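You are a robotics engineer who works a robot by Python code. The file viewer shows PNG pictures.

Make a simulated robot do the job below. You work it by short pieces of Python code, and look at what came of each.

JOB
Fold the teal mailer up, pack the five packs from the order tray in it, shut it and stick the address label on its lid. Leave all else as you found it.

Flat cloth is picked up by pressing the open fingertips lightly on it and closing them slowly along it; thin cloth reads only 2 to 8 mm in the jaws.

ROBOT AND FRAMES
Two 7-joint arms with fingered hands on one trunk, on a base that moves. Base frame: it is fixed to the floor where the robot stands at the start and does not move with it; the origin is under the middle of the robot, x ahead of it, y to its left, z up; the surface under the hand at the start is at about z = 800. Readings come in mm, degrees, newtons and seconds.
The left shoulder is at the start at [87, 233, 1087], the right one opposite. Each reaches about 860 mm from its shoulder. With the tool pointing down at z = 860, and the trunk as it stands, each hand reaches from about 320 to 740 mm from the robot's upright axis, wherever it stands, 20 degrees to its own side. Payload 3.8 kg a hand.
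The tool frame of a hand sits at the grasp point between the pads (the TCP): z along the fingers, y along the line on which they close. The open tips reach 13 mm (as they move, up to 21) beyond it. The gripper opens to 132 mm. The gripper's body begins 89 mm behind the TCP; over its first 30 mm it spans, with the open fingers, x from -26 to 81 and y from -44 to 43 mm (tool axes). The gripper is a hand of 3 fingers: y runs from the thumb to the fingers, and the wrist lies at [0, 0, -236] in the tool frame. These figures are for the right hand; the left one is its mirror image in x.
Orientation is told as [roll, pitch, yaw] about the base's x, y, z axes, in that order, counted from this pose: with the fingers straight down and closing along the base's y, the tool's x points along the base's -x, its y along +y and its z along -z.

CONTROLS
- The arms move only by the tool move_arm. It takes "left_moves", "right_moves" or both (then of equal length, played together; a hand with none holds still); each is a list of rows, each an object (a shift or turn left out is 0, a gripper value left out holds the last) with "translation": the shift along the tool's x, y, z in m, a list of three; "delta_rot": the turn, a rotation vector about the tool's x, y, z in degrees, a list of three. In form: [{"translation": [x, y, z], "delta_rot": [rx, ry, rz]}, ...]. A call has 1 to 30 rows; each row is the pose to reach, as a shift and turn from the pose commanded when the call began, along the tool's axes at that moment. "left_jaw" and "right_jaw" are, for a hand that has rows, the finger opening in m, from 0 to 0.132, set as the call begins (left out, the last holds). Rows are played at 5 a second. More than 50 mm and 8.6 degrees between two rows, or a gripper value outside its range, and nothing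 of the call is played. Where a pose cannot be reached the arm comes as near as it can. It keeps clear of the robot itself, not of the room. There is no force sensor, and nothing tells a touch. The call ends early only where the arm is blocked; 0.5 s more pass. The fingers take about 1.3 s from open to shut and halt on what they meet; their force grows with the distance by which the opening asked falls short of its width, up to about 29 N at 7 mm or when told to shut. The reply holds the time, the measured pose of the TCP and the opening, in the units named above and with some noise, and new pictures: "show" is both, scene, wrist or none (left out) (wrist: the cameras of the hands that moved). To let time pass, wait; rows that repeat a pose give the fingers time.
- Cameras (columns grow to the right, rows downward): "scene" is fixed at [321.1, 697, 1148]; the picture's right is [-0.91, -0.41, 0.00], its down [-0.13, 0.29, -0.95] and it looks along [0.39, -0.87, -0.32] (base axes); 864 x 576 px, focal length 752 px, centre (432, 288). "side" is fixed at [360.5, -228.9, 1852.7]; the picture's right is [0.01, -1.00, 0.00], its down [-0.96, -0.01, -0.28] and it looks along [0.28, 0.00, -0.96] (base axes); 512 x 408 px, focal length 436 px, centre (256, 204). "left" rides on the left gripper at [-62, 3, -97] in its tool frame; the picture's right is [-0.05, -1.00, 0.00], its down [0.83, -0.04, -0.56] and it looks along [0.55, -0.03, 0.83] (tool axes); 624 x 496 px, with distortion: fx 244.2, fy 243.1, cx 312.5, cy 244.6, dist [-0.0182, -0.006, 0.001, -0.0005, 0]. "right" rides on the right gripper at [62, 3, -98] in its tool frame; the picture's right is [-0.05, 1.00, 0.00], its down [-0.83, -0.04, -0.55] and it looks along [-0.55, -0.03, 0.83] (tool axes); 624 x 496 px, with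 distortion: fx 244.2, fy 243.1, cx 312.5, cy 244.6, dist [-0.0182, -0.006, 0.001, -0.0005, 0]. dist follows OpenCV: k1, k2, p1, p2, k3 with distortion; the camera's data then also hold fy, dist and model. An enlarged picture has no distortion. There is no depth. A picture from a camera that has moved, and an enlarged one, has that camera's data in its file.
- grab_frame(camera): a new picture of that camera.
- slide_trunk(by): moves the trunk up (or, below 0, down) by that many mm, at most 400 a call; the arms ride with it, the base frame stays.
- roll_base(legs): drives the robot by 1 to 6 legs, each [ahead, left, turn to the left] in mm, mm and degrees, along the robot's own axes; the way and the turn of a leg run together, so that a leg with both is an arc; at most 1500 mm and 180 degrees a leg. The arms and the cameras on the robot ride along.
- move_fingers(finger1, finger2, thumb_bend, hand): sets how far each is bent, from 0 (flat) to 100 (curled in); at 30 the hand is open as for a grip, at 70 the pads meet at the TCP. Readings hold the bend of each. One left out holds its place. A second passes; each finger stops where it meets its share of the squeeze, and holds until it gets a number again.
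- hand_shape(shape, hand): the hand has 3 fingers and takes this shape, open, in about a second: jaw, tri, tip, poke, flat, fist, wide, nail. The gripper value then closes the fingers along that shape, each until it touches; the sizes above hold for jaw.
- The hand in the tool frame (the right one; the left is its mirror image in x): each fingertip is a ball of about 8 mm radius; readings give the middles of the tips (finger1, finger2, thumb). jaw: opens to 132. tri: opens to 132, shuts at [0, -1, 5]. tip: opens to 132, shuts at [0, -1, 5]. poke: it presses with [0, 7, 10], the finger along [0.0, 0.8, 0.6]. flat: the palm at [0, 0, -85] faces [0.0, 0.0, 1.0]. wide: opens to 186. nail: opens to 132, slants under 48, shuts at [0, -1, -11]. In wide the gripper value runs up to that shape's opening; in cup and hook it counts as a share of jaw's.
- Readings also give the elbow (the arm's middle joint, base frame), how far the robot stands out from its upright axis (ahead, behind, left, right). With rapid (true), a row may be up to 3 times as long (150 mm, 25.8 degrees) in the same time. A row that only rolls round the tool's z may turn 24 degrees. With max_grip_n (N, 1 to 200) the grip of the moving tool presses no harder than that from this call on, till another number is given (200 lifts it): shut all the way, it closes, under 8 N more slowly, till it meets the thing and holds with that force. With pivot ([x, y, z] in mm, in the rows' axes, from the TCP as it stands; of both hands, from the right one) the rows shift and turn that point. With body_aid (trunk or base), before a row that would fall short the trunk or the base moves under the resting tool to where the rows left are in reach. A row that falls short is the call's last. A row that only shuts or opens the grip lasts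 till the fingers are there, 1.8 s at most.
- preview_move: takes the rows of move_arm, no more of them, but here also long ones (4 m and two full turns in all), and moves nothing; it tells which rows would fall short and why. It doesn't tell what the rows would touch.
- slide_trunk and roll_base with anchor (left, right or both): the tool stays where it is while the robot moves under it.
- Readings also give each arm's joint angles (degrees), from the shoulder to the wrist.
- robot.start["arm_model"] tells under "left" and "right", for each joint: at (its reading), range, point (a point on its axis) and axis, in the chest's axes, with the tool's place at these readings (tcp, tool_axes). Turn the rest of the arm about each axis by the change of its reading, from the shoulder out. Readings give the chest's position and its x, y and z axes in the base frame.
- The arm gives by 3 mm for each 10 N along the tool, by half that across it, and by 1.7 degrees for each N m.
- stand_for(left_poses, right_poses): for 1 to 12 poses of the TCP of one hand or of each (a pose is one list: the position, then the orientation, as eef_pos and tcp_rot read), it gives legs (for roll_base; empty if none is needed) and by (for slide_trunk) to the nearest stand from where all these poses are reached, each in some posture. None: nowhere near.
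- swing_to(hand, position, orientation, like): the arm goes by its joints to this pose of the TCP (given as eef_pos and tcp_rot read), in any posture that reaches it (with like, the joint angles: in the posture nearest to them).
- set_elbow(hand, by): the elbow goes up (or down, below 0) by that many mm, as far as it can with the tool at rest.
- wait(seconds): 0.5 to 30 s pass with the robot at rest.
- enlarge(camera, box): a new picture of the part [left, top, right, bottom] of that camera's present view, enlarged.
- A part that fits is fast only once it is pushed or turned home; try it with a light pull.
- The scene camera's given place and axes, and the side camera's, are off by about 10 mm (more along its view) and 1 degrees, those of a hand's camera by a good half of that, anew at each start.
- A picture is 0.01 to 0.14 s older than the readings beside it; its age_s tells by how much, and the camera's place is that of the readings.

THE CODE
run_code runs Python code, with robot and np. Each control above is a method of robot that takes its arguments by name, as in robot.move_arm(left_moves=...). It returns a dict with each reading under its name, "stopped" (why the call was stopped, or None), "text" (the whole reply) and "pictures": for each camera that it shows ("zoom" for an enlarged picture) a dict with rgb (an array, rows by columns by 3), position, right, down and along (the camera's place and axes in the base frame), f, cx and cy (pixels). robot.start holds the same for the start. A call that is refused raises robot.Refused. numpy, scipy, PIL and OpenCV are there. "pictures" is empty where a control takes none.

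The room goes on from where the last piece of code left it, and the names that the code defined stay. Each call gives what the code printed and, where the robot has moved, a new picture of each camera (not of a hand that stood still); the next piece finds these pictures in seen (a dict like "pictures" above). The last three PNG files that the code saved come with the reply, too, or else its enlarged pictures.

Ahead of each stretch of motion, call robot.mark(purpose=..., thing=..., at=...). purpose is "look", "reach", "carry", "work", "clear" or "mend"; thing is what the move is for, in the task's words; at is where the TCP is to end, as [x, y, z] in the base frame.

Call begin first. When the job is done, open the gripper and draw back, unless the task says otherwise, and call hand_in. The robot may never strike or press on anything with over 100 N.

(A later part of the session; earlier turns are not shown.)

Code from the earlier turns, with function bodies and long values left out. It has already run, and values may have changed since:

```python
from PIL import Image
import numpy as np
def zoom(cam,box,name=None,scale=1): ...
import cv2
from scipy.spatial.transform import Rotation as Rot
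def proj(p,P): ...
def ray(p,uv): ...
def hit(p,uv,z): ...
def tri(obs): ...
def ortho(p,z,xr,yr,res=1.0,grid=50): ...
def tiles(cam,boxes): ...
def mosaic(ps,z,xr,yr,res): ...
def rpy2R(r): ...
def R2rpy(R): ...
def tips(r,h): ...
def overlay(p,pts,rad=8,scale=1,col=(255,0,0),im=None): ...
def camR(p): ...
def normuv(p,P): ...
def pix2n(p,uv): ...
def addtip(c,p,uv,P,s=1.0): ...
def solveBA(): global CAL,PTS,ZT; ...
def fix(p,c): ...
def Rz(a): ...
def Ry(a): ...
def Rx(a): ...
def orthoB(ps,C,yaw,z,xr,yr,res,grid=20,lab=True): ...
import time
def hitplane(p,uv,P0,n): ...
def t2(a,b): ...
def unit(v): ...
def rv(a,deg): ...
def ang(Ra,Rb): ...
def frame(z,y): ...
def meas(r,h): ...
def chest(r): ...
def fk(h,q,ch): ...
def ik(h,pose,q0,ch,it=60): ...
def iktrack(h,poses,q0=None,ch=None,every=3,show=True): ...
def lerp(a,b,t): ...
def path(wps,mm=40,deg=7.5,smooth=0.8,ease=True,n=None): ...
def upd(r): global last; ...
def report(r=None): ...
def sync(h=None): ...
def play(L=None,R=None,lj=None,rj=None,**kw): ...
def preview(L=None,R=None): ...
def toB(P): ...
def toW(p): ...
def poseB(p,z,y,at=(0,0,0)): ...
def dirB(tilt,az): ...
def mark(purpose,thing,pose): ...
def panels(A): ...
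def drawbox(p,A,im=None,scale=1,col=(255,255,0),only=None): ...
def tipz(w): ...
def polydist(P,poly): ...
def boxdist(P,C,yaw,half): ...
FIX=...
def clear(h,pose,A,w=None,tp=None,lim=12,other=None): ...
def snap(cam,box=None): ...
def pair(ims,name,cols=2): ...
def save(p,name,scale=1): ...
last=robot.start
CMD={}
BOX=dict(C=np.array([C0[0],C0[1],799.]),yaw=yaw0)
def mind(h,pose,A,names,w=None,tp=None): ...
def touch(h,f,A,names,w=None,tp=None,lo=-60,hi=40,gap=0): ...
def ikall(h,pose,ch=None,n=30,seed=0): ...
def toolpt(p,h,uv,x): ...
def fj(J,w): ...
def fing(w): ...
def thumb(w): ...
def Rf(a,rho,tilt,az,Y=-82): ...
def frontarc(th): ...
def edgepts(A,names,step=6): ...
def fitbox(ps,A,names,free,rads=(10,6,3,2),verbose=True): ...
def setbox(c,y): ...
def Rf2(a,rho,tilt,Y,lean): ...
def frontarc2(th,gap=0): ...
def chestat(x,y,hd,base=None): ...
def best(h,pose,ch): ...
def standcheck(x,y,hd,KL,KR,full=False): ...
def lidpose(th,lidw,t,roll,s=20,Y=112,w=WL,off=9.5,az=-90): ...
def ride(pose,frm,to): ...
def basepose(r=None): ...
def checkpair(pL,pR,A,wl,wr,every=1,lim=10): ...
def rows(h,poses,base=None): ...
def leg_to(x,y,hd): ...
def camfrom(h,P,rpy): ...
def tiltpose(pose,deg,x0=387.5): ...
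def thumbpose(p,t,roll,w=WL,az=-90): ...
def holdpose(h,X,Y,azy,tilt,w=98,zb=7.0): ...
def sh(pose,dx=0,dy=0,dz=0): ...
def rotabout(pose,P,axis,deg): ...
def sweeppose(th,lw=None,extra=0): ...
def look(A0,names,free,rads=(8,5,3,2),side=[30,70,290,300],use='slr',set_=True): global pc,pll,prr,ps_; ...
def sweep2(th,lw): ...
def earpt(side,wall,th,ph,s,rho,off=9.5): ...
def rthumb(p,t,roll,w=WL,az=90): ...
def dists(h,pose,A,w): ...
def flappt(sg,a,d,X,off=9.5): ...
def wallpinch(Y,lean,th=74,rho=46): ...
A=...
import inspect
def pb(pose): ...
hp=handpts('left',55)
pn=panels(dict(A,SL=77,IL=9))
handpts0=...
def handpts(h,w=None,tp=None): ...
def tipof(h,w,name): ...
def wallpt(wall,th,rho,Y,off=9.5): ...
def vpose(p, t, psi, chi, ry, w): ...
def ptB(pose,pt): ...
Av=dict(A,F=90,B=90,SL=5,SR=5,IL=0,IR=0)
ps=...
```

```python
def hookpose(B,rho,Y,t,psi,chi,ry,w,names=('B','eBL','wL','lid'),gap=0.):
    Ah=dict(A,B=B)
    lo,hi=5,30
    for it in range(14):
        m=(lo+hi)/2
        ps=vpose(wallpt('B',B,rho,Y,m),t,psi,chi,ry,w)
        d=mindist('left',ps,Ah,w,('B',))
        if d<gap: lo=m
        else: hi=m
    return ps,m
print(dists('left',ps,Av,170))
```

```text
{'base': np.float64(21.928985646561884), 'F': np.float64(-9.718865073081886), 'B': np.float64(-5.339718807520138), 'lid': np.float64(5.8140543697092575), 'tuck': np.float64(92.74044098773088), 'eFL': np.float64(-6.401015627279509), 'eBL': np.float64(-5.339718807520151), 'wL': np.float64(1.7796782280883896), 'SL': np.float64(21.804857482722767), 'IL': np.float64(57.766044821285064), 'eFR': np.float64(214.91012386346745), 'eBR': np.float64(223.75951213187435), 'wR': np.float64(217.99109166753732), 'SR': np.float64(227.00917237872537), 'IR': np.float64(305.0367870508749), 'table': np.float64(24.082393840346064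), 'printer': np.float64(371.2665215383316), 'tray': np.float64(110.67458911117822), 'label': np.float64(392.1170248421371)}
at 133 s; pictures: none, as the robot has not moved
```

```python
def mindist(h,ps,A,w,names): 
    d=dists(h,ps,A,w); return min(d[k] for k in names)
qL=np.array(last['left_joint angles']); 
import re
chn=chest(last); 
qv=np.array([73.1,81.17,-55.95,105.37,-46,45,-149.])
for B,ry in [(39,51),(39,40),(39,30),(60,30),(60,20),(80,10),(90,0)]:
  for t,psi,chi in [(50,0,-6),(50,10,-6),(50,-10,-6),(60,0,-6)]:
    Ah=dict(A,B=B,F=max(72,B),SL=33 if B<85 else 8,IL=0)
    w=186 if B<85 else 170
    ps,m=hookpose(B,48,113,t,psi,chi,ry,w)
    res=ik('left',ps,qv,chn)
    print(B,ry,'|',t,psi,chi,'off %.1f'%m,'th',ptB(ps,tipof('left',w,'thtip')).round(0),clear('left',ps,Ah,w,lim=8,other=None), [np.round(x,0) for x in res] if isinstance(res,tuple) else res)
```

```text
'eBL:f1m 0', 'table:f2nail -6'] [array([  88.,   65.,  -68.,   68.,  -24.,   78., -138.]), np.float64(0.0), array([[ 309.,  325., 1067.],
       [ 360.,  371., 1075.],
       [ 450.,  404., 1063.],
       [ 669.,  456., 1030.],
       [ 753.,  406., 1009.],
       [ 886.,  259.,  966.],
       [ 853.,  220.,  945.]])]
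39 30 | 50 0 -6 off 23.4 th [-39. 108. 123.] ['B:f1m -0', 'eBL:f1m -0', 'table:f2nail -9'] [array([  90.,   66.,  -68.,   73.,  -35.,   76., -140.]), np.float64(0.0), array([[ 309.,  325., 1067.],
       [ 360.,  370., 1076.],
       [ 451.,  404., 1067.],
       [ 671.,  456., 1041.],
       [ 751.,  400., 1023.],
       [ 871.,  241.,  987.],
       [ 840.,  207.,  956.]])]
39 30 | 50 10 -6 off 19.3 th [-27. 135. 144.] ['B:f1m -0', 'eBL:f1m -0', 'wL:f1m 7', 'table:f2nail -6'] [array([  91.,   59.,  -66.,   57.,  -32.,   93., -144.]), np.float64(0.0), array([[ 309.,  325., 1067.],
       [ 361.,  370., 1076.],
       [ 453.,  394., 1062.],
       [ 677.,  420., 1027.],
       [ 765.,  377., 1010.],
       [ 910.,  239.,  978.],
       [ 871.,  208.,  952.]])]
39 30 | 50 -10 -6 off 29.8 th [-44.  81.  97.] ['B:f1m -0', 'eBL:f1p -3', 'table:f2tip -14'] [array([  93.,   71.,  -75.,   85.,  -38.,   59., -136.]), np.float64(0.0), array([[ 309.,  325., 1067.],
       [ 361.,  370., 1077.],
       [ 449.,  410., 1074.],
       [ 666.,  475., 1060.],
       [ 737.,  409., 1037.],
       [ 833.,  238.,  989.],
       [ 810.,  202.,  954.]])]
39 30 | 60 0 -6 off 20.6 th [-40. 110. 126.] ['B:f1m 0', 'eBL:f1m 0', 'IL:cam2 -2', 'table:f2tip -9'] [array([  82.,   68.,  -61.,   76.,  -30.,   71., -143.]), np.float64(0.0), array([[ 309.,  325., 1067.],
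       [ 360.,  372., 1073.],
       [ 446.,  412., 1058.],
       [ 660.,  480., 1019.],
       [ 740.,  425.,  998.],
       [ 862.,  268.,  961.],
       [ 833.,  228.,  937.]])]
60 30 | 50 0 -6 off 18.5 th [-51. 108. 143.] ['B:f1m 0', 'eBL:f1m 0', 'wL:f1p 1'] [array([  93.,   69.,  -70.,   78.,  -33.,   74., -138.]), np.float64(0.0), array([[ 309.,  325., 1067.],
       [ 361.,  370., 1076.],
       [ 450.,  408., 1072.],
       [ 668.,  469., 1058.],
       [ 746.,  409., 1041.],
       [ 860.,  245., 1007.],
       [ 829.,  211.,  976.]])]
60 30 | 50 10 -6 off 14.4 th [-40. 135. 163.] ['B:f1m 0', 'eBL:f1m 0', 'wL:f1p -1'] [array([  92.,   63.,  -67.,   64.,  -30.,   90., -142.]), np.float64(0.0), array([[ 309.,  325., 1067.],
       [ 361.,  370., 1076.],
       [ 452.,  399., 1066.],
       [ 675.,  438., 1040.],
       [ 761.,  390., 1025.],
       [ 898.,  243.,  997.],
       [ 859.,  213.,  972.]])]
60 30 | 50 -10 -6 off 24.4 th [-55.  81. 119.] ['B:f1m 0', 'eBL:f1m 0', 'wL:f1m 2'] [array([  95.,   74.,  -76.,   89.,  -37.,   58., -134.]), np.float64(0.0), array([[ 309.,  325., 1067.],
       [ 361.,  370., 1077.],
       [ 448.,  412., 1079.],
       [ 663.,  486., 1077.],
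       [ 732.,  417., 1056.],
       [ 823.,  241., 1011.],
       [ 800.,  205.,  976.]])]
60 30 | 60 0 -6 off 17.1 th [-51. 110. 144.] ['B:f1m 0', 'eBL:f1m 0', 'wL:f1m 8'] [array([  83.,   71.,  -62.,   81.,  -29.,   69., -142.]), np.float64(0.0), array([[ 309.,  325., 1067.],
       [ 360.,  372., 1074.],
       [ 445.,  416., 1063.],
       [ 657.,  493., 1034.],
       [ 736.,  434., 1015.],
       [ 851.,  272.,  980.],
       [ 822.,  231.,  956.]])]
60 20 | 50 0 -6 off 20.8 th [-65. 108. 110.] ['B:f1m 0', 'eBL:f1m 0', 'wL:f1m 5'] [array([  87.,   72.,  -65.,   86.,  -40.,   66., -142.]), np.float64(0.0), array([[ 309.,  325., 1067.],
       [ 360.,  371., 1075.],
       [ 446.,  415., 1069.],
       [ 659.,  492., 1050.],
       [ 732.,  427., 1033.],
       [ 834.,  255., 1000.],
       [ 808.,  219.,  967.]])]
60 20 | 50 10 -6 off 16.8 th [-57. 135. 132.] ['B:f1m -0', 'eBL:f1m -0', 'wL:f1p 3'] [array([  87.,   67.,  -61.,   74.,  -37.,   82., -145.]), np.float64(0.0), array([[ 309.,  325., 1067.],
       [ 360.,  371., 1075.],
       [ 449.,  408., 1063.],
       [ 667.,  466., 1033.],
       [ 748.,  410., 1019.],
       [ 873.,  252.,  997.],
       [ 839.,  220.,  968.]])]
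60 20 | 50 -10 -6 off 27.3 th [-65.  81.  85.] ['B:f1m -0', 'eBL:f1p -0', 'wL:f1m 6', 'table:f2tip 5'] [array([  91.,   76.,  -73.,   96.,  -44.,   49., -137.]), np.float64(0.0), array([[ 309.,  325., 1067.],
       [ 360.,  370., 1076.],
       [ 445.,  418., 1076.],
       [ 655.,  504., 1069.],
       [ 719.,  431., 1045.],
       [ 796.,  251.,  997.],
       [ 779.,  213.,  961.]])]
60 20 | 60 0 -6 off 18.9 th [-66. 110. 112.] ['B:f1m 0', 'eBL:f1m 0', 'IL:cam2 0', 'table:f2tip 7'] [array([  76.,   72.,  -55.,   87.,  -36.,   63., -146.]), np.float64(0.0), array([[ 309.,  325., 1067.],
       [ 359.,  373., 1072.],
       [ 441.,  422., 1057.],
       [ 646.,  511., 1018.],
       [ 721.,  448., 1000.],
       [ 829.,  280.,  971.],
       [ 804.,  238.,  945.]])]
80 10 | 50 0 -6 off 18.5 th [-91. 108.  89.] ['F:thtip 5', 'B:f1m 0', 'eBL:f1m 0', 'wL:f1p 1'] [array([  82.,   78.,  -62.,   98.,  -46.,   55., -143.]), np.float64(0.0), array([[ 309.,  325., 1067.],
       [ 360.,  372., 1073.],
       [ 440.,  425., 1069.],
       [ 645.,  524., 1054.],
       [ 710.,  451., 1036.],
       [ 792.,  269., 1002.],
       [ 772.,  232.,  967.]])]
80 10 | 50 10 -6 off 14.4 th [-88. 135. 112.] ['B:f1m 0', 'eBL:f1m 0', 'wL:f1p -1'] [array([  81.,   73.,  -56.,   88.,  -42.,   72., -147.]), np.float64(0.0), array([[ 309.,  325., 1067.],
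       [ 359.,  372., 1073.],
       [ 443.,  420., 1063.],
       [ 652.,  505., 1037.],
       [ 727.,  439., 1024.],
       [ 831.,  267., 1005.],
       [ 802.,  233.,  972.]])]
80 10 | 50 -10 -6 off 24.4 th [-86.  81.  65.] ['F:thtip -3', 'B:f1m 0', 'eFL:thp 7', 'eBL:f1m 0', 'wL:f1m 2'] [array([  88.,   81.,  -73.,  107.,  -51.,   38., -137.]), np.float64(0.0), array([[ 309.,  325., 1067.],
       [ 360.,  371., 1075.],
       [ 440.,  426., 1078.],
       [ 642.,  530., 1076.],
       [ 698.,  452., 1049.],
       [ 756.,  265.,  994.],
       [ 745.,  225.,  958.]])]
80 10 | 60 0 -6 off 17.1 th [-92. 110.  90.] ['F:thtip 5', 'B:f1m 0', 'eBL:f1m 0', 'wL:f1m 8', 'IL:cam2 -4'] [array([  68.,   75.,  -47.,   97.,  -42.,   55., -149.]), np.float64(0.0), array([[ 309.,  325., 1067.],
       [ 357.,  374., 1070.],
       [ 434.,  431., 1054.],
       [ 630.,  539., 1012.],
       [ 699.,  470.,  995.],
       [ 793.,  293.,  971.],
       [ 773.,  249.,  944.]])]
90 0 | 50 0 -6 off 16.1 th [-90. 109.  56.] ['F:thd -10', 'B:f1m 0', 'eFL:thm -11', 'eBL:f1m 0', 'wL:f1p 0'] [array([  75.,   81.,  -56.,  105.,  -53.,   48., -146.]), np.float64(0.0), array([[ 309.,  325., 1067.],
       [ 359.,  373., 1072.],
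       [ 435.,  432., 1066.],
       [ 632.,  546., 1048.],
       [ 693.,  470., 1029.],
       [ 767.,  285.,  994.],
       [ 753.,  245.,  959.]])]
90 0 | 50 10 -6 off 12.0 th [-91. 134.  77.] ['F:thtip 5', 'B:f1m 0', 'eFL:thtip 5', 'eBL:f1m 0', 'wL:f1p -1'] [array([  74.,   76.,  -50.,   95.,  -49.,   65., -150.]), np.float64(0.0), array([[ 309.,  325., 1067.],
       [ 358.,  373., 1071.],
       [ 438.,  427., 1060.],
       [ 639.,  528., 1030.],
       [ 710.,  459., 1018.],
       [ 806.,  281., 1003.],
       [ 783.,  245.,  968.]])]
90 0 | 50 -10 -6 off 20.6 th [-83.  84.  35.] ['F:thd -9', 'B:f1m -0', 'eFL:thp -12', 'eBL:f1m -0', 'wL:f1m 2'] [array([  83.,   84.,  -70.,  113.,  -60.,   29., -139.]), np.float64(0.0), array([[ 309.,  325., 1067.],
       [ 360.,  372., 1074.],
       [ 436.,  431., 1076.],
       [ 631.,  549., 1073.],
       [ 682.,  469., 1042.],
       [ 730.,  282.,  982.],
       [ 725.,  239.,  947.]])]
90 0 | 60 0 -6 off 14.5 th [-92. 110.  57.] ['F:thd -8', 'B:f1m -0', 'eFL:thm -8', 'eBL:f1m -0'] [array([  59.,   75.,  -39.,  102.,  -49.,   51., -154.]), np.float64(0.0), array([[ 309.,  325., 1067.],
       [ 355.,  376., 1068.],
       [ 427.,  437., 1047.],
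       [ 614.,  557.,  994.],
       [ 682.,  486.,  979.],
       [ 773.,  307.,  961.],
       [ 757.,  262.,  934.]])]
at 133 s; pictures: none, as the robot has not moved
```

```python
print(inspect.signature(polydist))
print(earpt(1,'B',39,69,45,72,0),earpt(1,'B',39,69,45,72,9.5),earpt(1,'B',90,90,45,72,9.5),earpt(1,'F',90,90,45,72,9.5),earpt(-1,'F',90,90,45,72,9.5))
print(flappt(1,81,136,-44),flappt(-1,33,140,0),flappt(-1,90,140,0))
print(pb(thumbpose(flappt(1,81,136,-44),22,30)), pb(CMD['left']))
print(pb(wallpinch(30,12,th=72)),pb(wallpinch(30,12,th=80)),pb(CMD['right']))
t0=time.time(); dists('left',CMD['left'],A,55); print(time.time()-t0)
A2=dict(A,SL=77,IL=9)
print(look(A2,['base','F','B','lid','tuck','SL','IL','SR','IR','eFL','eBL','eFR','eBR','wL','wR'],['F','B','SL','IL','SR','eFL','eBL','eFR','eBR'],use='slr',side=[10,40,300,300],set_=False))
```

```text
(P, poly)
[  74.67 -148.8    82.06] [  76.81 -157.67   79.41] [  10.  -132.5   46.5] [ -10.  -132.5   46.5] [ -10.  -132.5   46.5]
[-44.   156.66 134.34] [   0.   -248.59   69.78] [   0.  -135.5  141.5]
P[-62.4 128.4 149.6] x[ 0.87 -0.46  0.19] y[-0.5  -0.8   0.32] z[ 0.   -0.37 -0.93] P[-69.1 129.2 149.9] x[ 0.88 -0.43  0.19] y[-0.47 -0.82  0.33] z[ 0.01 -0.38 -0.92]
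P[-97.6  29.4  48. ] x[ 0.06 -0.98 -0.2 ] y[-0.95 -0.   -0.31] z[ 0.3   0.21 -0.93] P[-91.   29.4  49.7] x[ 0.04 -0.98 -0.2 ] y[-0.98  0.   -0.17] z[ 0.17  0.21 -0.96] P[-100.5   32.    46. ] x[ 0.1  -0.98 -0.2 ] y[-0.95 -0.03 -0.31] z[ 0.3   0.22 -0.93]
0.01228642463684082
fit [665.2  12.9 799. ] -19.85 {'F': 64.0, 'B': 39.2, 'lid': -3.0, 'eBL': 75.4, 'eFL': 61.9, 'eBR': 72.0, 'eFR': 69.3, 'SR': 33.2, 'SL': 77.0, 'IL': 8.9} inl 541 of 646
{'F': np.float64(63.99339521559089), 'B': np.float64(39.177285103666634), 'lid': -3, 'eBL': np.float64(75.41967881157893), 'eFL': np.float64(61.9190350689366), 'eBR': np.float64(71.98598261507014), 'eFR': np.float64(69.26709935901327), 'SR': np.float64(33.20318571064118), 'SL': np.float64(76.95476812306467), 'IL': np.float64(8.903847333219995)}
at 133 s; pictures: a.png, b.png
```

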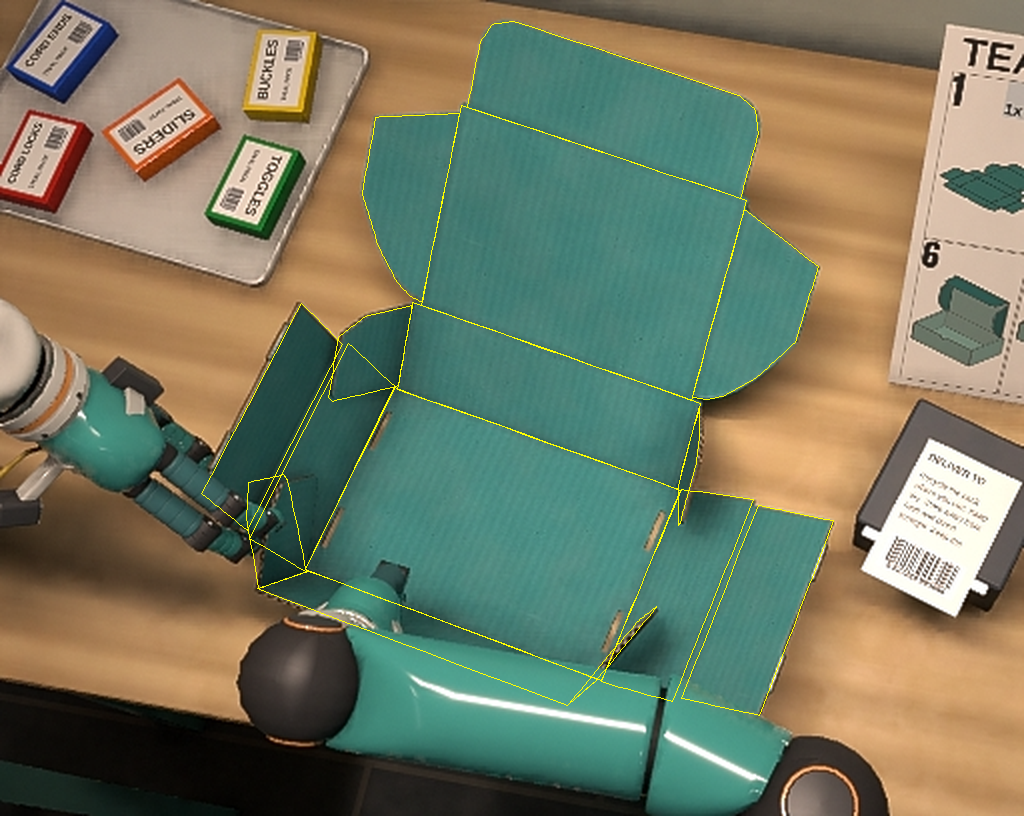

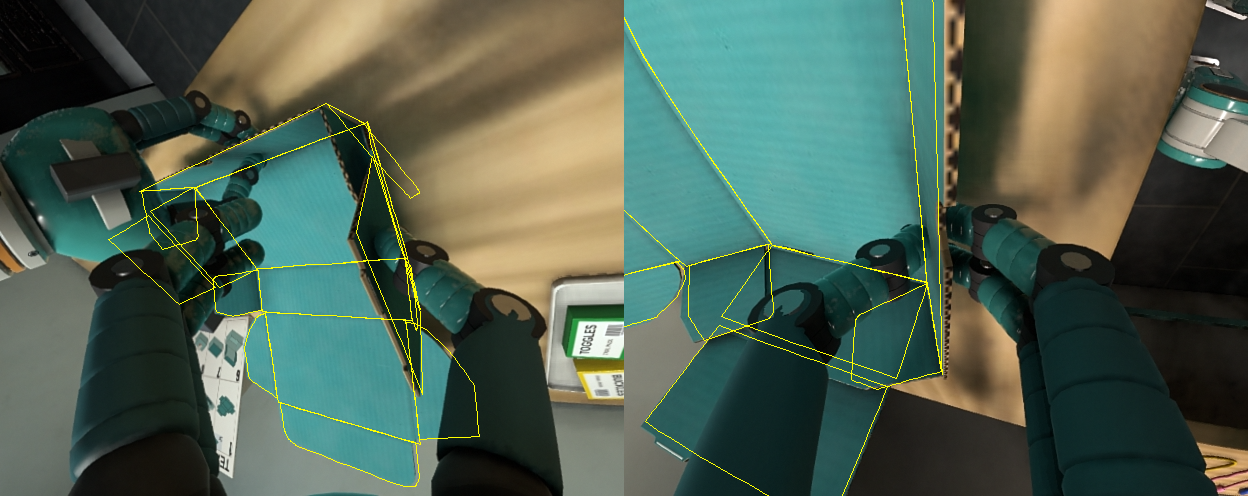

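```python
def earfr(wall,th,e,sg=1):
    s=1 if wall=='B' else -1; t=np.radians(th); e=np.radians(e)
    O=np.array([s*82,sg*123,1.5]); up=np.array([s*np.cos(t),0,np.sin(t)]); nin=np.array([-s*np.sin(t),0,np.cos(t)]); Yv=np.array([0,sg*1.,0])
    a=np.sin(e)*nin+np.cos(e)*Yv; m=np.sin(e)*Yv-np.cos(e)*nin
    return O,a,up,m
def forkR(t,psi,chi,ry,az=0):
    z=np.array([0,-np.sin(np.radians(t)),-np.cos(np.radians(t))]); y=np.array([1.,0,0]); x=np.cross(y,z)
    return Ry(ry)@Rz(az)@np.c_[x,y,z]@Rx(psi)@Rz(chi)
def forkpose(B,e,s,Rb,w,dn=0,dm=0):
    O,a,up,m=earfr('B',B,e); P,n=handpts('left',w); n=np.array(n)
    f1=P[np.isin(n,['f1tip','f1d'])]; T1=tipof('left',w,'f1tip'); T2=tipof('left',w,'f2tip')
    f1=np.array([f1[0]+(f1[-1]-f1[0])*u for u in np.linspace(0,1.3,14)])
    q=(f1[:,:3]-T1)@Rb.T; d2=Rb@(T2-T1)
    m1=9.5-d2@m
    best=-1e9
    for qi,ri in zip(q,f1[:,3]):
        dm_=max(0,abs(m1+qi@m)-1.5)
        if dm_<ri: best=max(best,72.5+np.sqrt(ri**2-dm_**2)-qi@up)
    p=O+s*a+(best+dn)*up+(m1+dm)*m
    return poseB(p,Rb[:,2],Rb[:,1],at=T1),(m1,best,best+d2@up,s+d2@a)
for B,F,e,ry,t,psi,chi,w in [(90,90,90,0,38,-9,-6,118),(90,90,90,0,40,-8,-8,118),(90,90,90,0,35,-10,-8,118),(76,77,85,0,38,-9,-6,152),(76,77,85,0,38,-7,-6,152),(58,77,78,10,38,-5,-6,152),(39,70,72,20,38,0,-6,152),(39,70,72,12,38,0,-6,152)]:
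    ps,inf=forkpose(B,e,46,forkR(t,psi,chi,ry),w)
    Ah=dict(A,B=B,F=F,eBL=e,SL=33 if B<85 else 8,IL=0)
    print(B,t,psi,chi,ry,np.round(inf,1),'th',ptB(ps,tipof('left',w,'thtip')).round(0),clear('left',ps,Ah,w,lim=8,other=None),np.round(ik('left',ps,qv,chn)[0]))
```

```text
90 38 -9 -6 0 [-9.1 75.9 60.9 48.5] th [-99. 100.  63.] ['F:thm 5', 'eFL:thm 8', 'eBL:f2tip 0'] [ 105.   92.  -86.  125.  -73.   36. -118.]
90 40 -8 -8 0 [-8.4 76.8 61.2 49.3] th [-99.  98.  69.] ['F:thm 7', 'eBL:f2tip 0'] [ 103.   92.  -85.  124.  -68.   36. -121.]
90 35 -10 -8 0 [-9.6 75.  60.9 49.3] th [-98.  95.  62.] ['F:thm 5', 'eBL:f2tip 0'] [ 109.   91.  -90.  126.  -79.   37. -109.]
76 38 -9 -6 0 [-9.1 75.9 60.7 46.4] th [-113.   98.   70.] ['F:thd 3', 'eBL:f2tip 0'] [ 105.   91.  -86.  124.  -73.   36. -118.]
76 38 -7 -6 0 [-9.2 75.8 60.7 46.4] th [-114.  101.   74.] ['F:thd 5', 'eBL:f2tip 0'] [ 104.   91.  -84.  123.  -69.   39. -121.]
58 38 -5 -6 10 [-9.4 75.3 60.6 46.7] th [-86. 110. 113.] ['eBL:f2tip 0'] [ 103.   85.  -78.  107.  -52.   56. -130.]
39 38 0 -6 20 [-10.1  74.3  60.4  46.7] th [-48. 124. 147.] ['eBL:f2tip 0'] [ 103.   74.  -74.   84.  -43.   77. -135.]
39 38 0 -6 12 [-10.6  73.8  60.8  44.9] th [-56. 123. 124.] ['eBL:f2tip 0'] [ 101.   78.  -73.   92.  -47.   68. -136.]
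at 133 s; pictures: none, as the robot has not moved
```

```python
def RB(pose): return Rz(BOX['yaw']).T@pose[1]
def PB(pose): return toB(pose[0])
def rollpath(p0,p1,turn,n,via=None,ease=True):
    # smooth way from p0 to p1 while the tool rolls by about 'turn' degrees round its z
    z0,z1=p0[1][:,2],p1[1][:,2]
    ax=np.cross(z0,z1); s=np.linalg.norm(ax); a=np.arctan2(s,z0@z1); ax=ax/s if s>1e-9 else np.array([1.,0,0])
    Rend=Rot.from_rotvec(ax*a).as_matrix()@p0[1]
    D=Rend.T@p1[1]; g=np.degrees(np.arctan2(D[1,0],D[0,0])); g+=360*np.round((turn-g)/360)
    out=[]
    for i in range(1,n+1):
        u=i/n
        if ease: u=0.55*u+0.45*(3*u*u-2*u**3)
        R=Rot.from_rotvec(ax*a*u).as_matrix()@p0[1]@Rz(g*u)
        if via is None: P=p0[0]*(1-u)+p1[0]*u
        else:
            cp=[p0[0]]+[toW(v) for v in via]+[p1[0]]
            while len(cp)>1: cp=[cp[j]*(1-u)+cp[j+1]*u for j in range(len(cp)-1)]
            P=cp[0]
        out.append((P,R))
    return out,g
a1=thumbpose(flappt(1,69,141,-48),27,30); a2=thumbpose(flappt(1,57,151,-46),31,30); a3=thumbpose(flappt(1,54,180,-44),33,30)
pRel=path([CMD['left'],a1,a2,a3],mm=18)
print(len(pRel),pb(a3))
preF,_=forkpose(39,68,46,forkR(38,0,-6,14),186,dn=14,dm=24)
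print(pb(preF))
pRoll,g=rollpath(a3,preF,+250,15,via=[[-40,215,185],[10,205,165]])
print(g)
An=dict(A,SL=35,IL=0,eBL=68,eFL=66)
for i,p_ in enumerate(pRoll): print(i,PB(p_).round(0),clear('left',p_,An,132,lim=22,other=('right',CMD['right'],0)) if False else clear('left',p_,An,132,lim=22))
print(clear('left',preF,An,186,lim=22))
print(iktrack('left',pRel+pRoll,every=3))
print(preview(pRel+pRoll)[:1500])
```

```text
7 P[-62.4 214.7 161.9] x[ 0.87 -0.42  0.27] y[-0.5  -0.73  0.47] z[ 0.   -0.54 -0.84]
P[ 24.2 145.4  99.2] x[-0.25  0.78 -0.57] y[ 0.95  0.08 -0.3 ] z[-0.19 -0.62 -0.76]
225.83552568667162
0 [-59. 215. 165.] []
1 [-55. 214. 167.] []
2 [-50. 214. 170.] []
3 [-44. 213. 171.] []
4 [-37. 211. 171.] []
5 [-29. 208. 169.] []
6 [-20. 205. 166.] []
7 [-12. 200. 161.] ['IL:f1nail 17']
8 [ -4. 194. 154.] ['IL:f1nail 4']
9 [  3. 187. 146.] ['IL:f2nail -1']
10 [ 10. 179. 137.] ['IL:f2nail -2']
11 [ 15. 170. 127.] ['IL:f2nail 2']
12 [ 19. 161. 117.] ['eBL:f1tip 18', 'SL:f2nail 18', 'IL:f2tip 10']
13 [ 22. 153. 107.] ['eBL:f1tip 1', 'SL:f2tip 18', 'IL:f2tip 18']
14 [ 24. 145.  99.] ['eBL:f1d -8']
['eBL:f1tip 12']
l 0 [ 99.  89. -56. 123. -67.  73. 126.] err 0.0 elbow [ 625.  548. 1134.] wrist [ 677.  255. 1165.]
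l 3 [ 90.  99. -53. 121. -57.  67. 108.] err 0.0 elbow [ 587.  592. 1143.] wrist [ 706.  317. 1150.]
l 6 [ 87. 105. -53. 117. -49.  67.  98.] err 0.0 elbow [ 563.  609. 1158.] wrist [ 723.  357. 1159.]
l 9 [ 87. 102. -51. 113. -48.  71.  62.] err 0.0 elbow [ 576.  601. 1149.] wrist [ 742.  353. 1165.]
l 12 [ 85.  96. -47. 106. -49.  76.  11.] err 0.0 elbow [ 599.  583. 1128.] wrist [ 771.  341. 1161.]
l 15 [ 83.  87. -44.  98. -53.  80. -44.] err 0.0 elbow [ 625.  556. 1097.] wrist [ 801.  319. 1142.]
l 18 [ 82.  78. -42.  93. -57.  83. -94.] err 0.0 elbow [ 644.  526. 1063.] wrist [ 822.  290. 1110.]
l 21 [  79.   71.  -39.   89.  -62.   84. -128.] err 0.0 elbow [ 654.  500. 1031.] wrist [ 829.  263. 1079.]
(array([  79.17,   70.75,  -39.4 ,   89.44,  -61.67,   83.93, -128.44]), np.float64(0.0329945038595349))
every row is in reach
left fingertips at the last pose, as now bent (base frame): [[767.0, 120.0, 890.0], [767.0, 139.0, 876.0], [702.0, 148.0, 906.0]]
every row is in reach
left fingertips at the last pose, as now bent (base frame): [[767.0, 120.0, 890.0], [767.0, 139.0, 876.0], [702.0, 148.0, 906.0]]
at 133 s; pictures: scene, side
```

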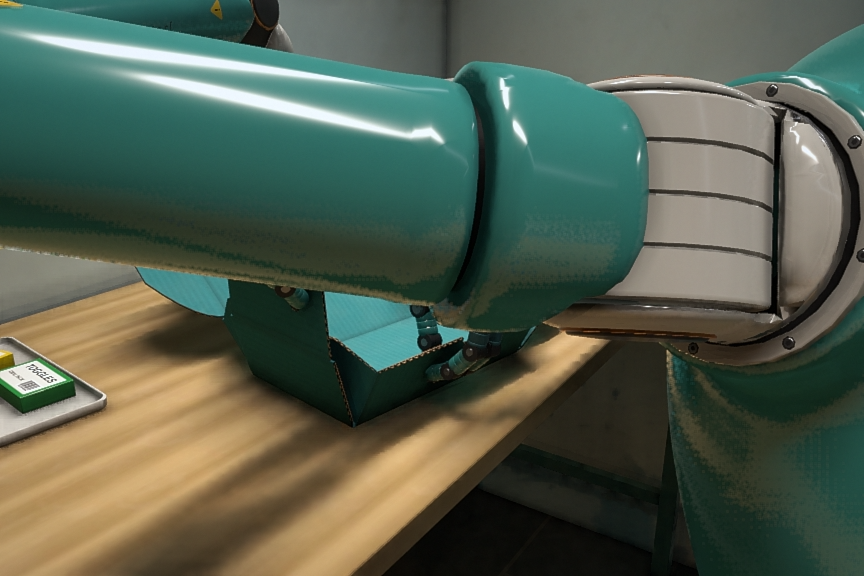

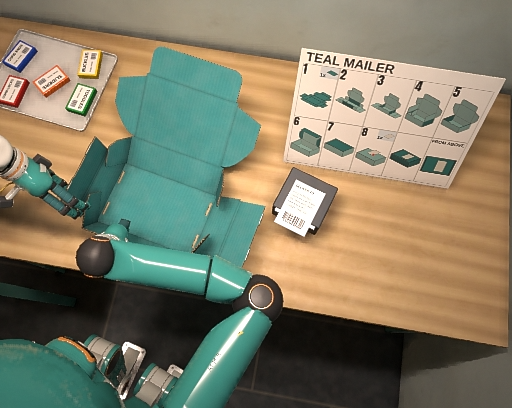

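```python
hov=sh(preF,-8,14,36)
pRoll,g=rollpath(a3,hov,+250,14,via=[[-45,205,185],[0,175,175]])
bad=[(i,clear('left',p_,An,132,lim=20)) for i,p_ in enumerate(pRoll)]
print([b for b in bad if b[1]], clear('left',hov,An,186,lim=22))
if not any(b[1] for b in bad):
    mark('clear','left side flap',a3)
    r=play(pRel)
    mark('reach','back wall by its left ear',hov)
    r=play(pRoll,lj=0.132 if False else 132,rapid=True) if False else None
print(last['stopped'],last['left_grip_width'])
import dis,io,contextlib
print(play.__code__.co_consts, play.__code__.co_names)
```

```text
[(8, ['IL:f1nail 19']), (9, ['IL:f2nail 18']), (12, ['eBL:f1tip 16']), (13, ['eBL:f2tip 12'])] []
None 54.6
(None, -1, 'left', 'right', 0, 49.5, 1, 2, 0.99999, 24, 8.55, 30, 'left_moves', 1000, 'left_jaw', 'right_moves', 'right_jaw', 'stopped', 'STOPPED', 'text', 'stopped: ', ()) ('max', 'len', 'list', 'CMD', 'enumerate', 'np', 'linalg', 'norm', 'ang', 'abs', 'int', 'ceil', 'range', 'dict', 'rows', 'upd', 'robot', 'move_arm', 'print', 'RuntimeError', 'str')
at 133 s; pictures: none, as the robot has not moved
```

```python
def mkrows(h,poses):
    P0,R0=CMD[h]; out=[]
    for P,R in poses:
        out.append({'translation':(R0.T@(P-P0)/1000).tolist(),'delta_rot':np.degrees(Rot.from_matrix(R0.T@R).as_rotvec()).tolist()})
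    return out
print(mkrows('left',pRel[:2])[1], rows('left',pRel[:2])[1] if True else None)
def go(L=None,R=None,lj=None,rj=None,**kw):
    n=max(len(L or []),len(R or [])); assert n<=30
    a={}
    for h,ps,j in (('left',L,lj),('right',R,rj)):
        if ps:
            ps=list(ps)+[ps[-1]]*(n-len(ps))
            a[h+'_moves']=mkrows(h,ps)
            if j is not None: a[h+'_jaw']=j/1000
    r=robot.move_arm(**a,**kw); upd(r)
    if L: CMD['left']=L[-1]
    if R: CMD['right']=R[-1]
    if r['stopped']:
        print('STOPPED',r['stopped']); sync(); raise RuntimeError(str(r['stopped']))
    return r
hov=sh(preF,-10,14,46)
pRoll,g=rollpath(a3,hov,+250,14,via=[[-45,205,188],[0,175,182]])
bad=[(i,clear('left',p_,An,132,lim=20)) for i,p_ in enumerate(pRoll)]
print([b for b in bad if b[1]], clear('left',hov,An,186,lim=22))
print(max(np.degrees(Rot.from_matrix(a[1].T@b[1]).magnitude()) for a,b in zip([a3]+pRoll,pRoll)))
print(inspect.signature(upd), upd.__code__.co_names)
```

```text
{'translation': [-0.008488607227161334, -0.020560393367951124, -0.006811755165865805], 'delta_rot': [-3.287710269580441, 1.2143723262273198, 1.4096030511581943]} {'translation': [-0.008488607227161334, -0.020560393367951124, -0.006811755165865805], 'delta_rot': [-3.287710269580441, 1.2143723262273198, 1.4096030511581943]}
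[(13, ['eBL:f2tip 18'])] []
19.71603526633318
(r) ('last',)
at 133 s; pictures: none, as the robot has not moved
```

```python
def mkrows(h,poses):
    P0,R0=CMD[h]; out=[]; prev=np.zeros(3)
    for P,R in poses:
        v=np.degrees(Rot.from_matrix(R0.T@R).as_rotvec()); n=np.linalg.norm(v)
        if n>1e-6:
            v2=v*(1-360/n)
            if np.linalg.norm(v2-prev)<np.linalg.norm(v-prev): v=v2
        prev=v
        out.append({'translation':(R0.T@(P-P0)/1000).tolist(),'delta_rot':v.tolist()})
    return out
mark('clear','left side flap',a3)
r=go(pRel)
mark('reach','back wall by its left ear',hov)
r=go(pRoll,lj=132,rapid=True)
r=robot.hand_shape(shape='wide',hand='left'); upd(r)
print(r['text'])
A=look(An,['base','F','B','lid','tuck','SL','IL','SR','IR','eFL','eBL','eFR','eBR','wL','wR'],['x','y','yaw','F','B','SL','SR','eFL','eBL'],use='slr',side=[10,40,300,300])
```

```text
t: 138.7
left_eef_pos: [731.8, 157.0, 943.8]
left_tcp_rot: [-21.6, -34.4, -92.3]
left_grip_width: 185.7
left_shape: wide
left_bend: [2.0, 2.0, 0.0]
left_fingertips: [[-12.1, 102.0, -12.2], [11.9, 101.6, -12.3], [0.5, -101.1, -15.1]]
left_joint angles: [81.8, 73.9, -35.9, 91.1, -58.6, 88.5, -125.1]
left_elbow: [651.5, 509.9, 1052.5]
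right_eef_pos: [581.8, 78.4, 843.4]
right_tcp_rot: [-18.1, -11.3, 75.8]
right_grip_width: 0.0
right_shape: jaw
right_bend: [70.0, 70.0, 70.0]
right_fingertips: [[11.7, 8.6, 3.6], [-12.6, 8.5, 4.6], [-0.4, -5.3, 2.7]]
right_joint angles: [103.2, 35.3, -67.2, 121.2, -115.0, 88.2, 96.5]
right_elbow: [425.1, -233.3, 1026.9]
trunk travel left (down, up): [-374.0, 107.0]
robot x, y, heading: [183.5, 189.9, -25.4]
stands out: [627.0, 280.0, 561.0, 345.0]
chest position: [219.4, 175.9, 1073.2]
chest axes: [[0.8056, -0.3821, -0.4527], [0.4286, 0.9035, 0.0], [0.409, -0.194, 0.8916]]
fit [664.8  13.6 799. ] -19.74 {'F': 64.5, 'B': 39.7, 'lid': -3.0, 'eBL': 66.8, 'eFL': 66.5, 'eBR': 73.0, 'eFR': 74.0, 'SR': 33.4, 'SL': 33.2, 'IL': 0.0} inl 565 of 612
at 139 s; pictures: scene, left, side, a.png, b.png
```

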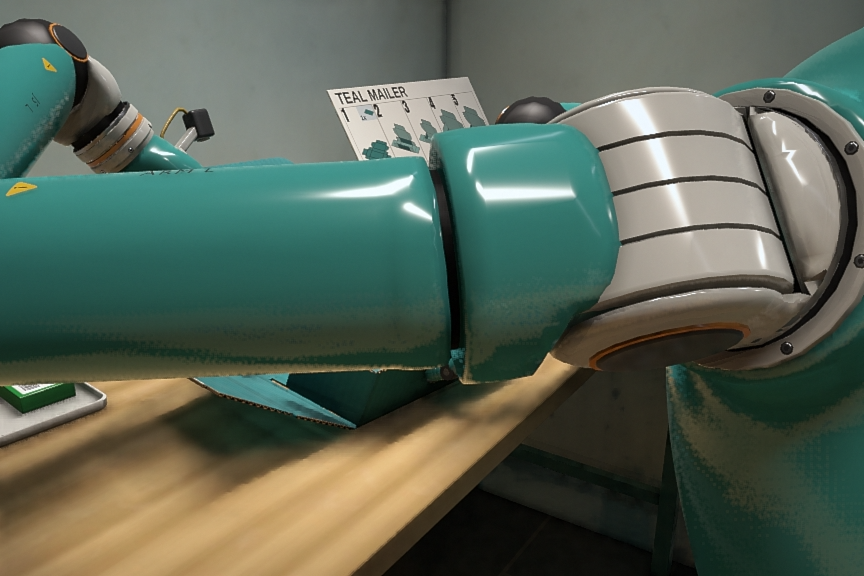

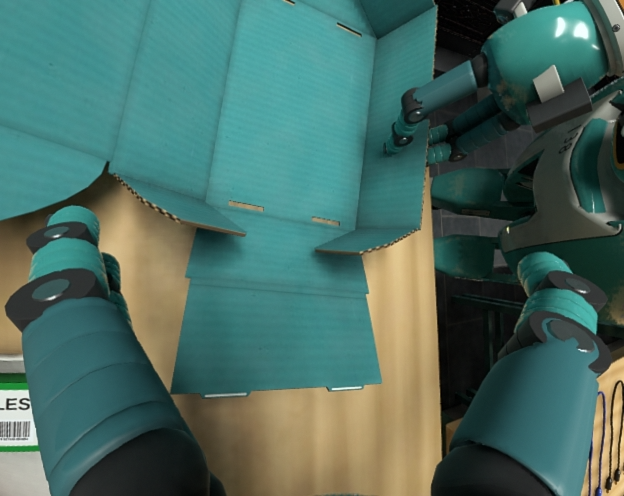

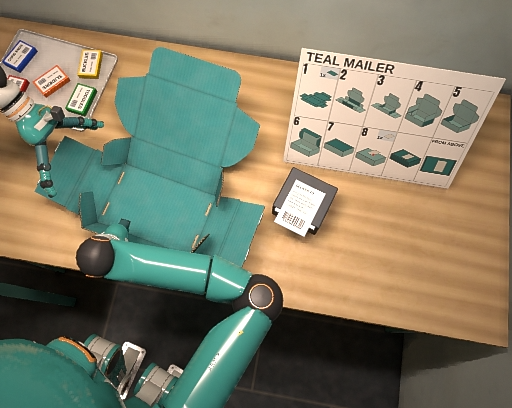

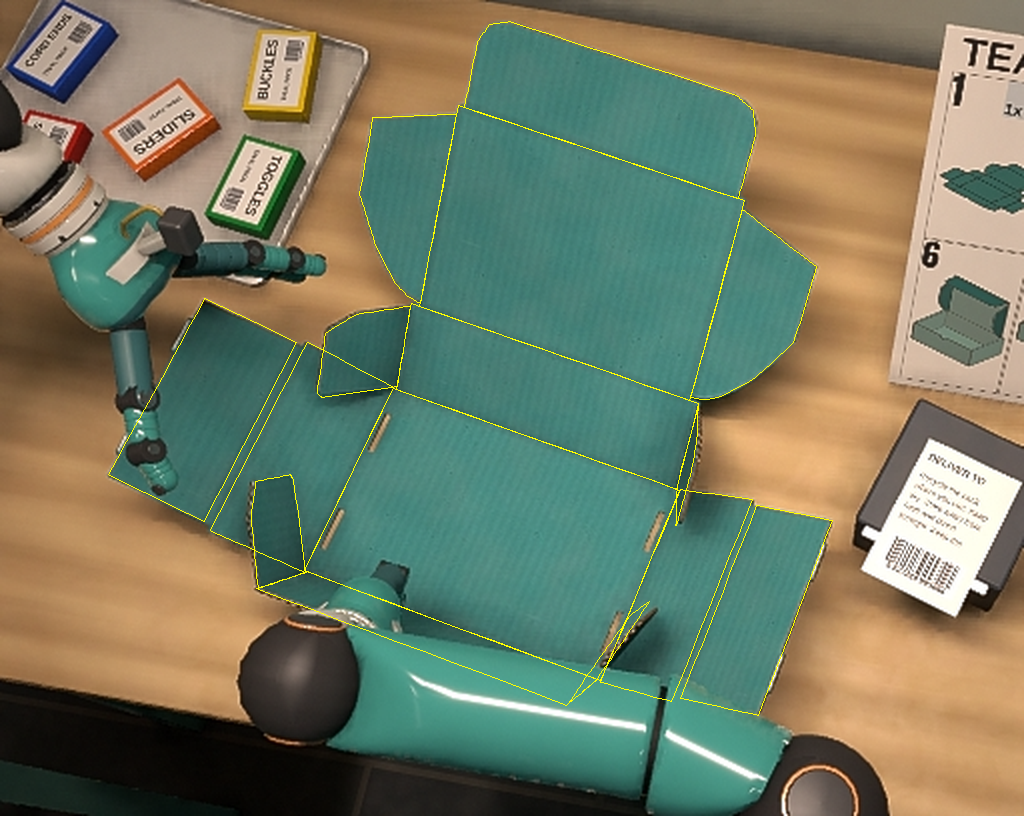

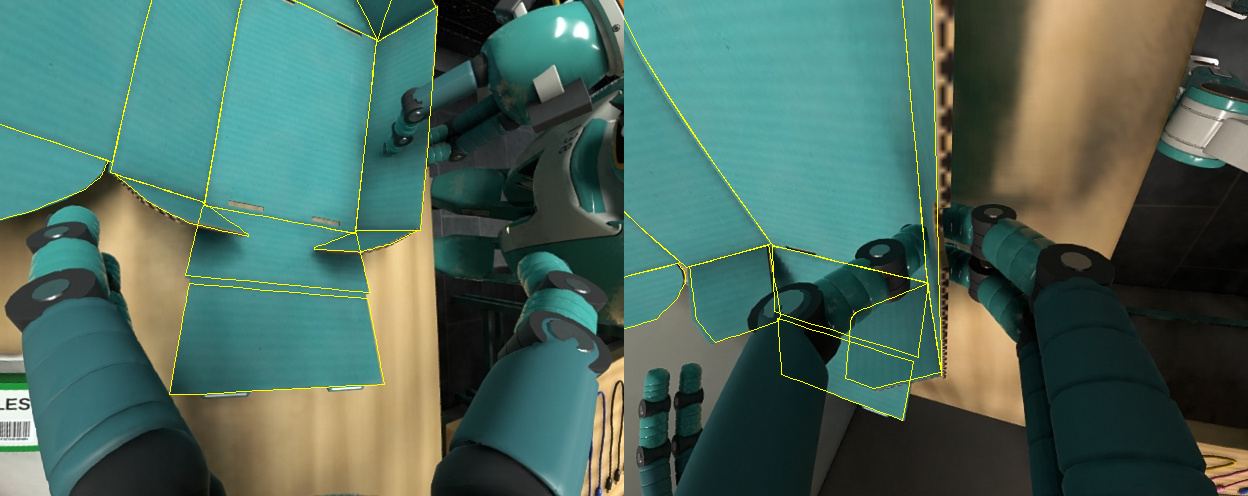

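```python
ps_=snap('side',[60,110,150,190]); pl_=snap('left',[60,130,300,300])
O,a,up,m=earfr('B',A['B'],A['eBL'])
def rect(p,O,a,up,xr,yr,res=6):
    xs=np.arange(xr[0],xr[1],1/res); ys=np.arange(yr[1],yr[0],-1/res)
    G=O[None,None]+xs[None,:,None]*a+ys[:,None,None]*up
    W=BOX['C']+G.reshape(-1,3)@Rz(BOX['yaw']).T
    uv=np.array(proj(p,W)).reshape(len(ys),len(xs),2).astype(np.float32)
    im=cv2.remap(p['rgb'],uv[...,0],uv[...,1],cv2.INTER_CUBIC)
    im=np.clip(im.astype(float)*1.5,0,255).astype(np.uint8)
    for x in range(int(np.ceil(xr[0]/10))*10,int(xr[1]),10):
        for y in range(int(np.ceil(yr[0]/10))*10,int(yr[1]),10):
            cv2.circle(im,(int((x-xr[0])*res),int((yr[1]-y)*res)),2,(255,255,0) if (x%50 and y%50) else (255,0,0),-1)
    return im
i1=rect(ps_,O-1.5*m,a,up,(-10,90),(-10,90)); i2=rect(pl_,O-1.5*m,a,up,(-10,90),(-10,90))
Image.fromarray(np.hstack([i1,i2])).save('a.png'); save(ps_,'b.png'); save(pl_,'c.png')
```

```text
at 139 s; pictures: a.png, b.png, c.png
```

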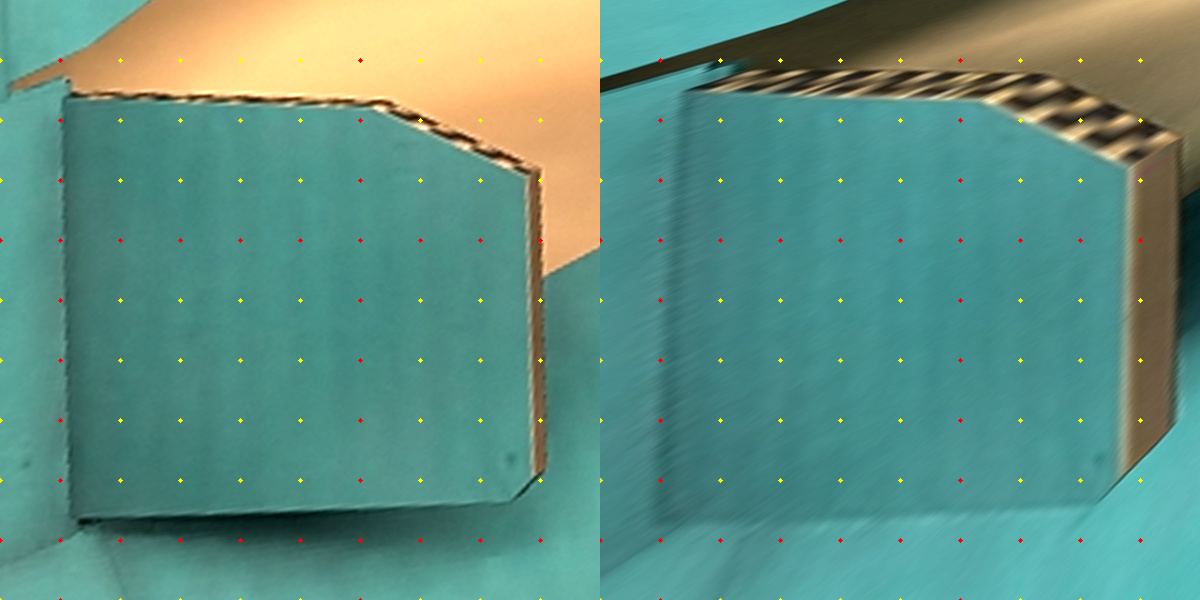

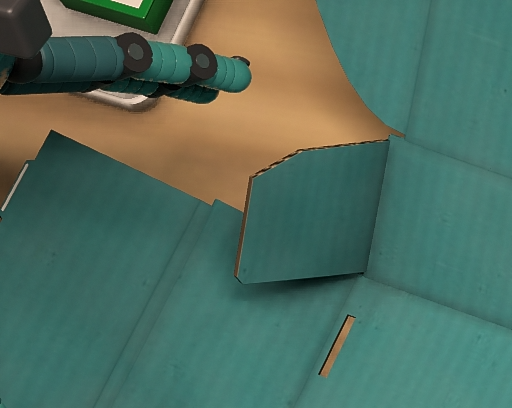

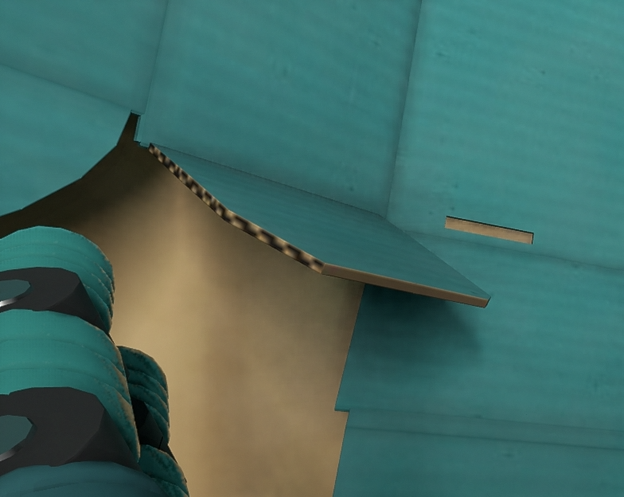

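```python
def rotB(pose,P,axis,deg):
    Rw=Rot.from_rotvec(Rz(BOX['yaw'])@np.array(axis,float)*np.radians(deg)).as_matrix(); Pw=toW(P)
    return (Pw+Rw@(pose[0]-Pw),Rw@pose[1])
def chk(h,ps,A,w,lim=8,skip=()):
    o={}
    for i,p_ in enumerate(ps):
        Ai=A[i] if isinstance(A,list) else A
        for k,v in dists(h,p_,Ai,w).items():
            if v<lim and k not in skip and (k not in o or v<o[k][0]): o[k]=(round(float(v),1),i)
    return o
WV=160
f0,_=forkpose(A['B'],A['eBL'],44,forkR(38,0,-6,14),WV,dn=13,dm=16)
f1,_=forkpose(A['B'],A['eBL'],44,forkR(38,0,-6,14),WV,dn=5,dm=2)
pA=path([CMD['left'],f0,f1],mm=14)
print(len(pA),pb(f1),chk('left',pA,A,WV,12))
mark('reach','back wall by its left ear',f1)
r=go(pA,lj=WV)
print(r['left_fingertips'],r['left_grip_width'],tipof('left',WV,'f1tip'),tipof('left',WV,'thtip'))
ps_=snap('side',[60,110,150,190]); pl_=snap('left',[0,100,300,340])
save(ps_,'b.png'); save(pl_,'c.png')
```

```text
6 P[ 26.7 132.7 102.7] x[-0.25  0.78 -0.57] y[ 0.95  0.08 -0.3 ] z[-0.19 -0.62 -0.76] {'eBL': (2.0, 5)}
[[-12.3, 87.4, -3.4], [12.0, 88.2, -2.8], [0.4, -89.0, -5.2]] 159.2 [-12.    88.5   -3.25] [  0.   -89.5   -4.51]
at 140 s; pictures: scene, left, side, b.png, c.png
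```

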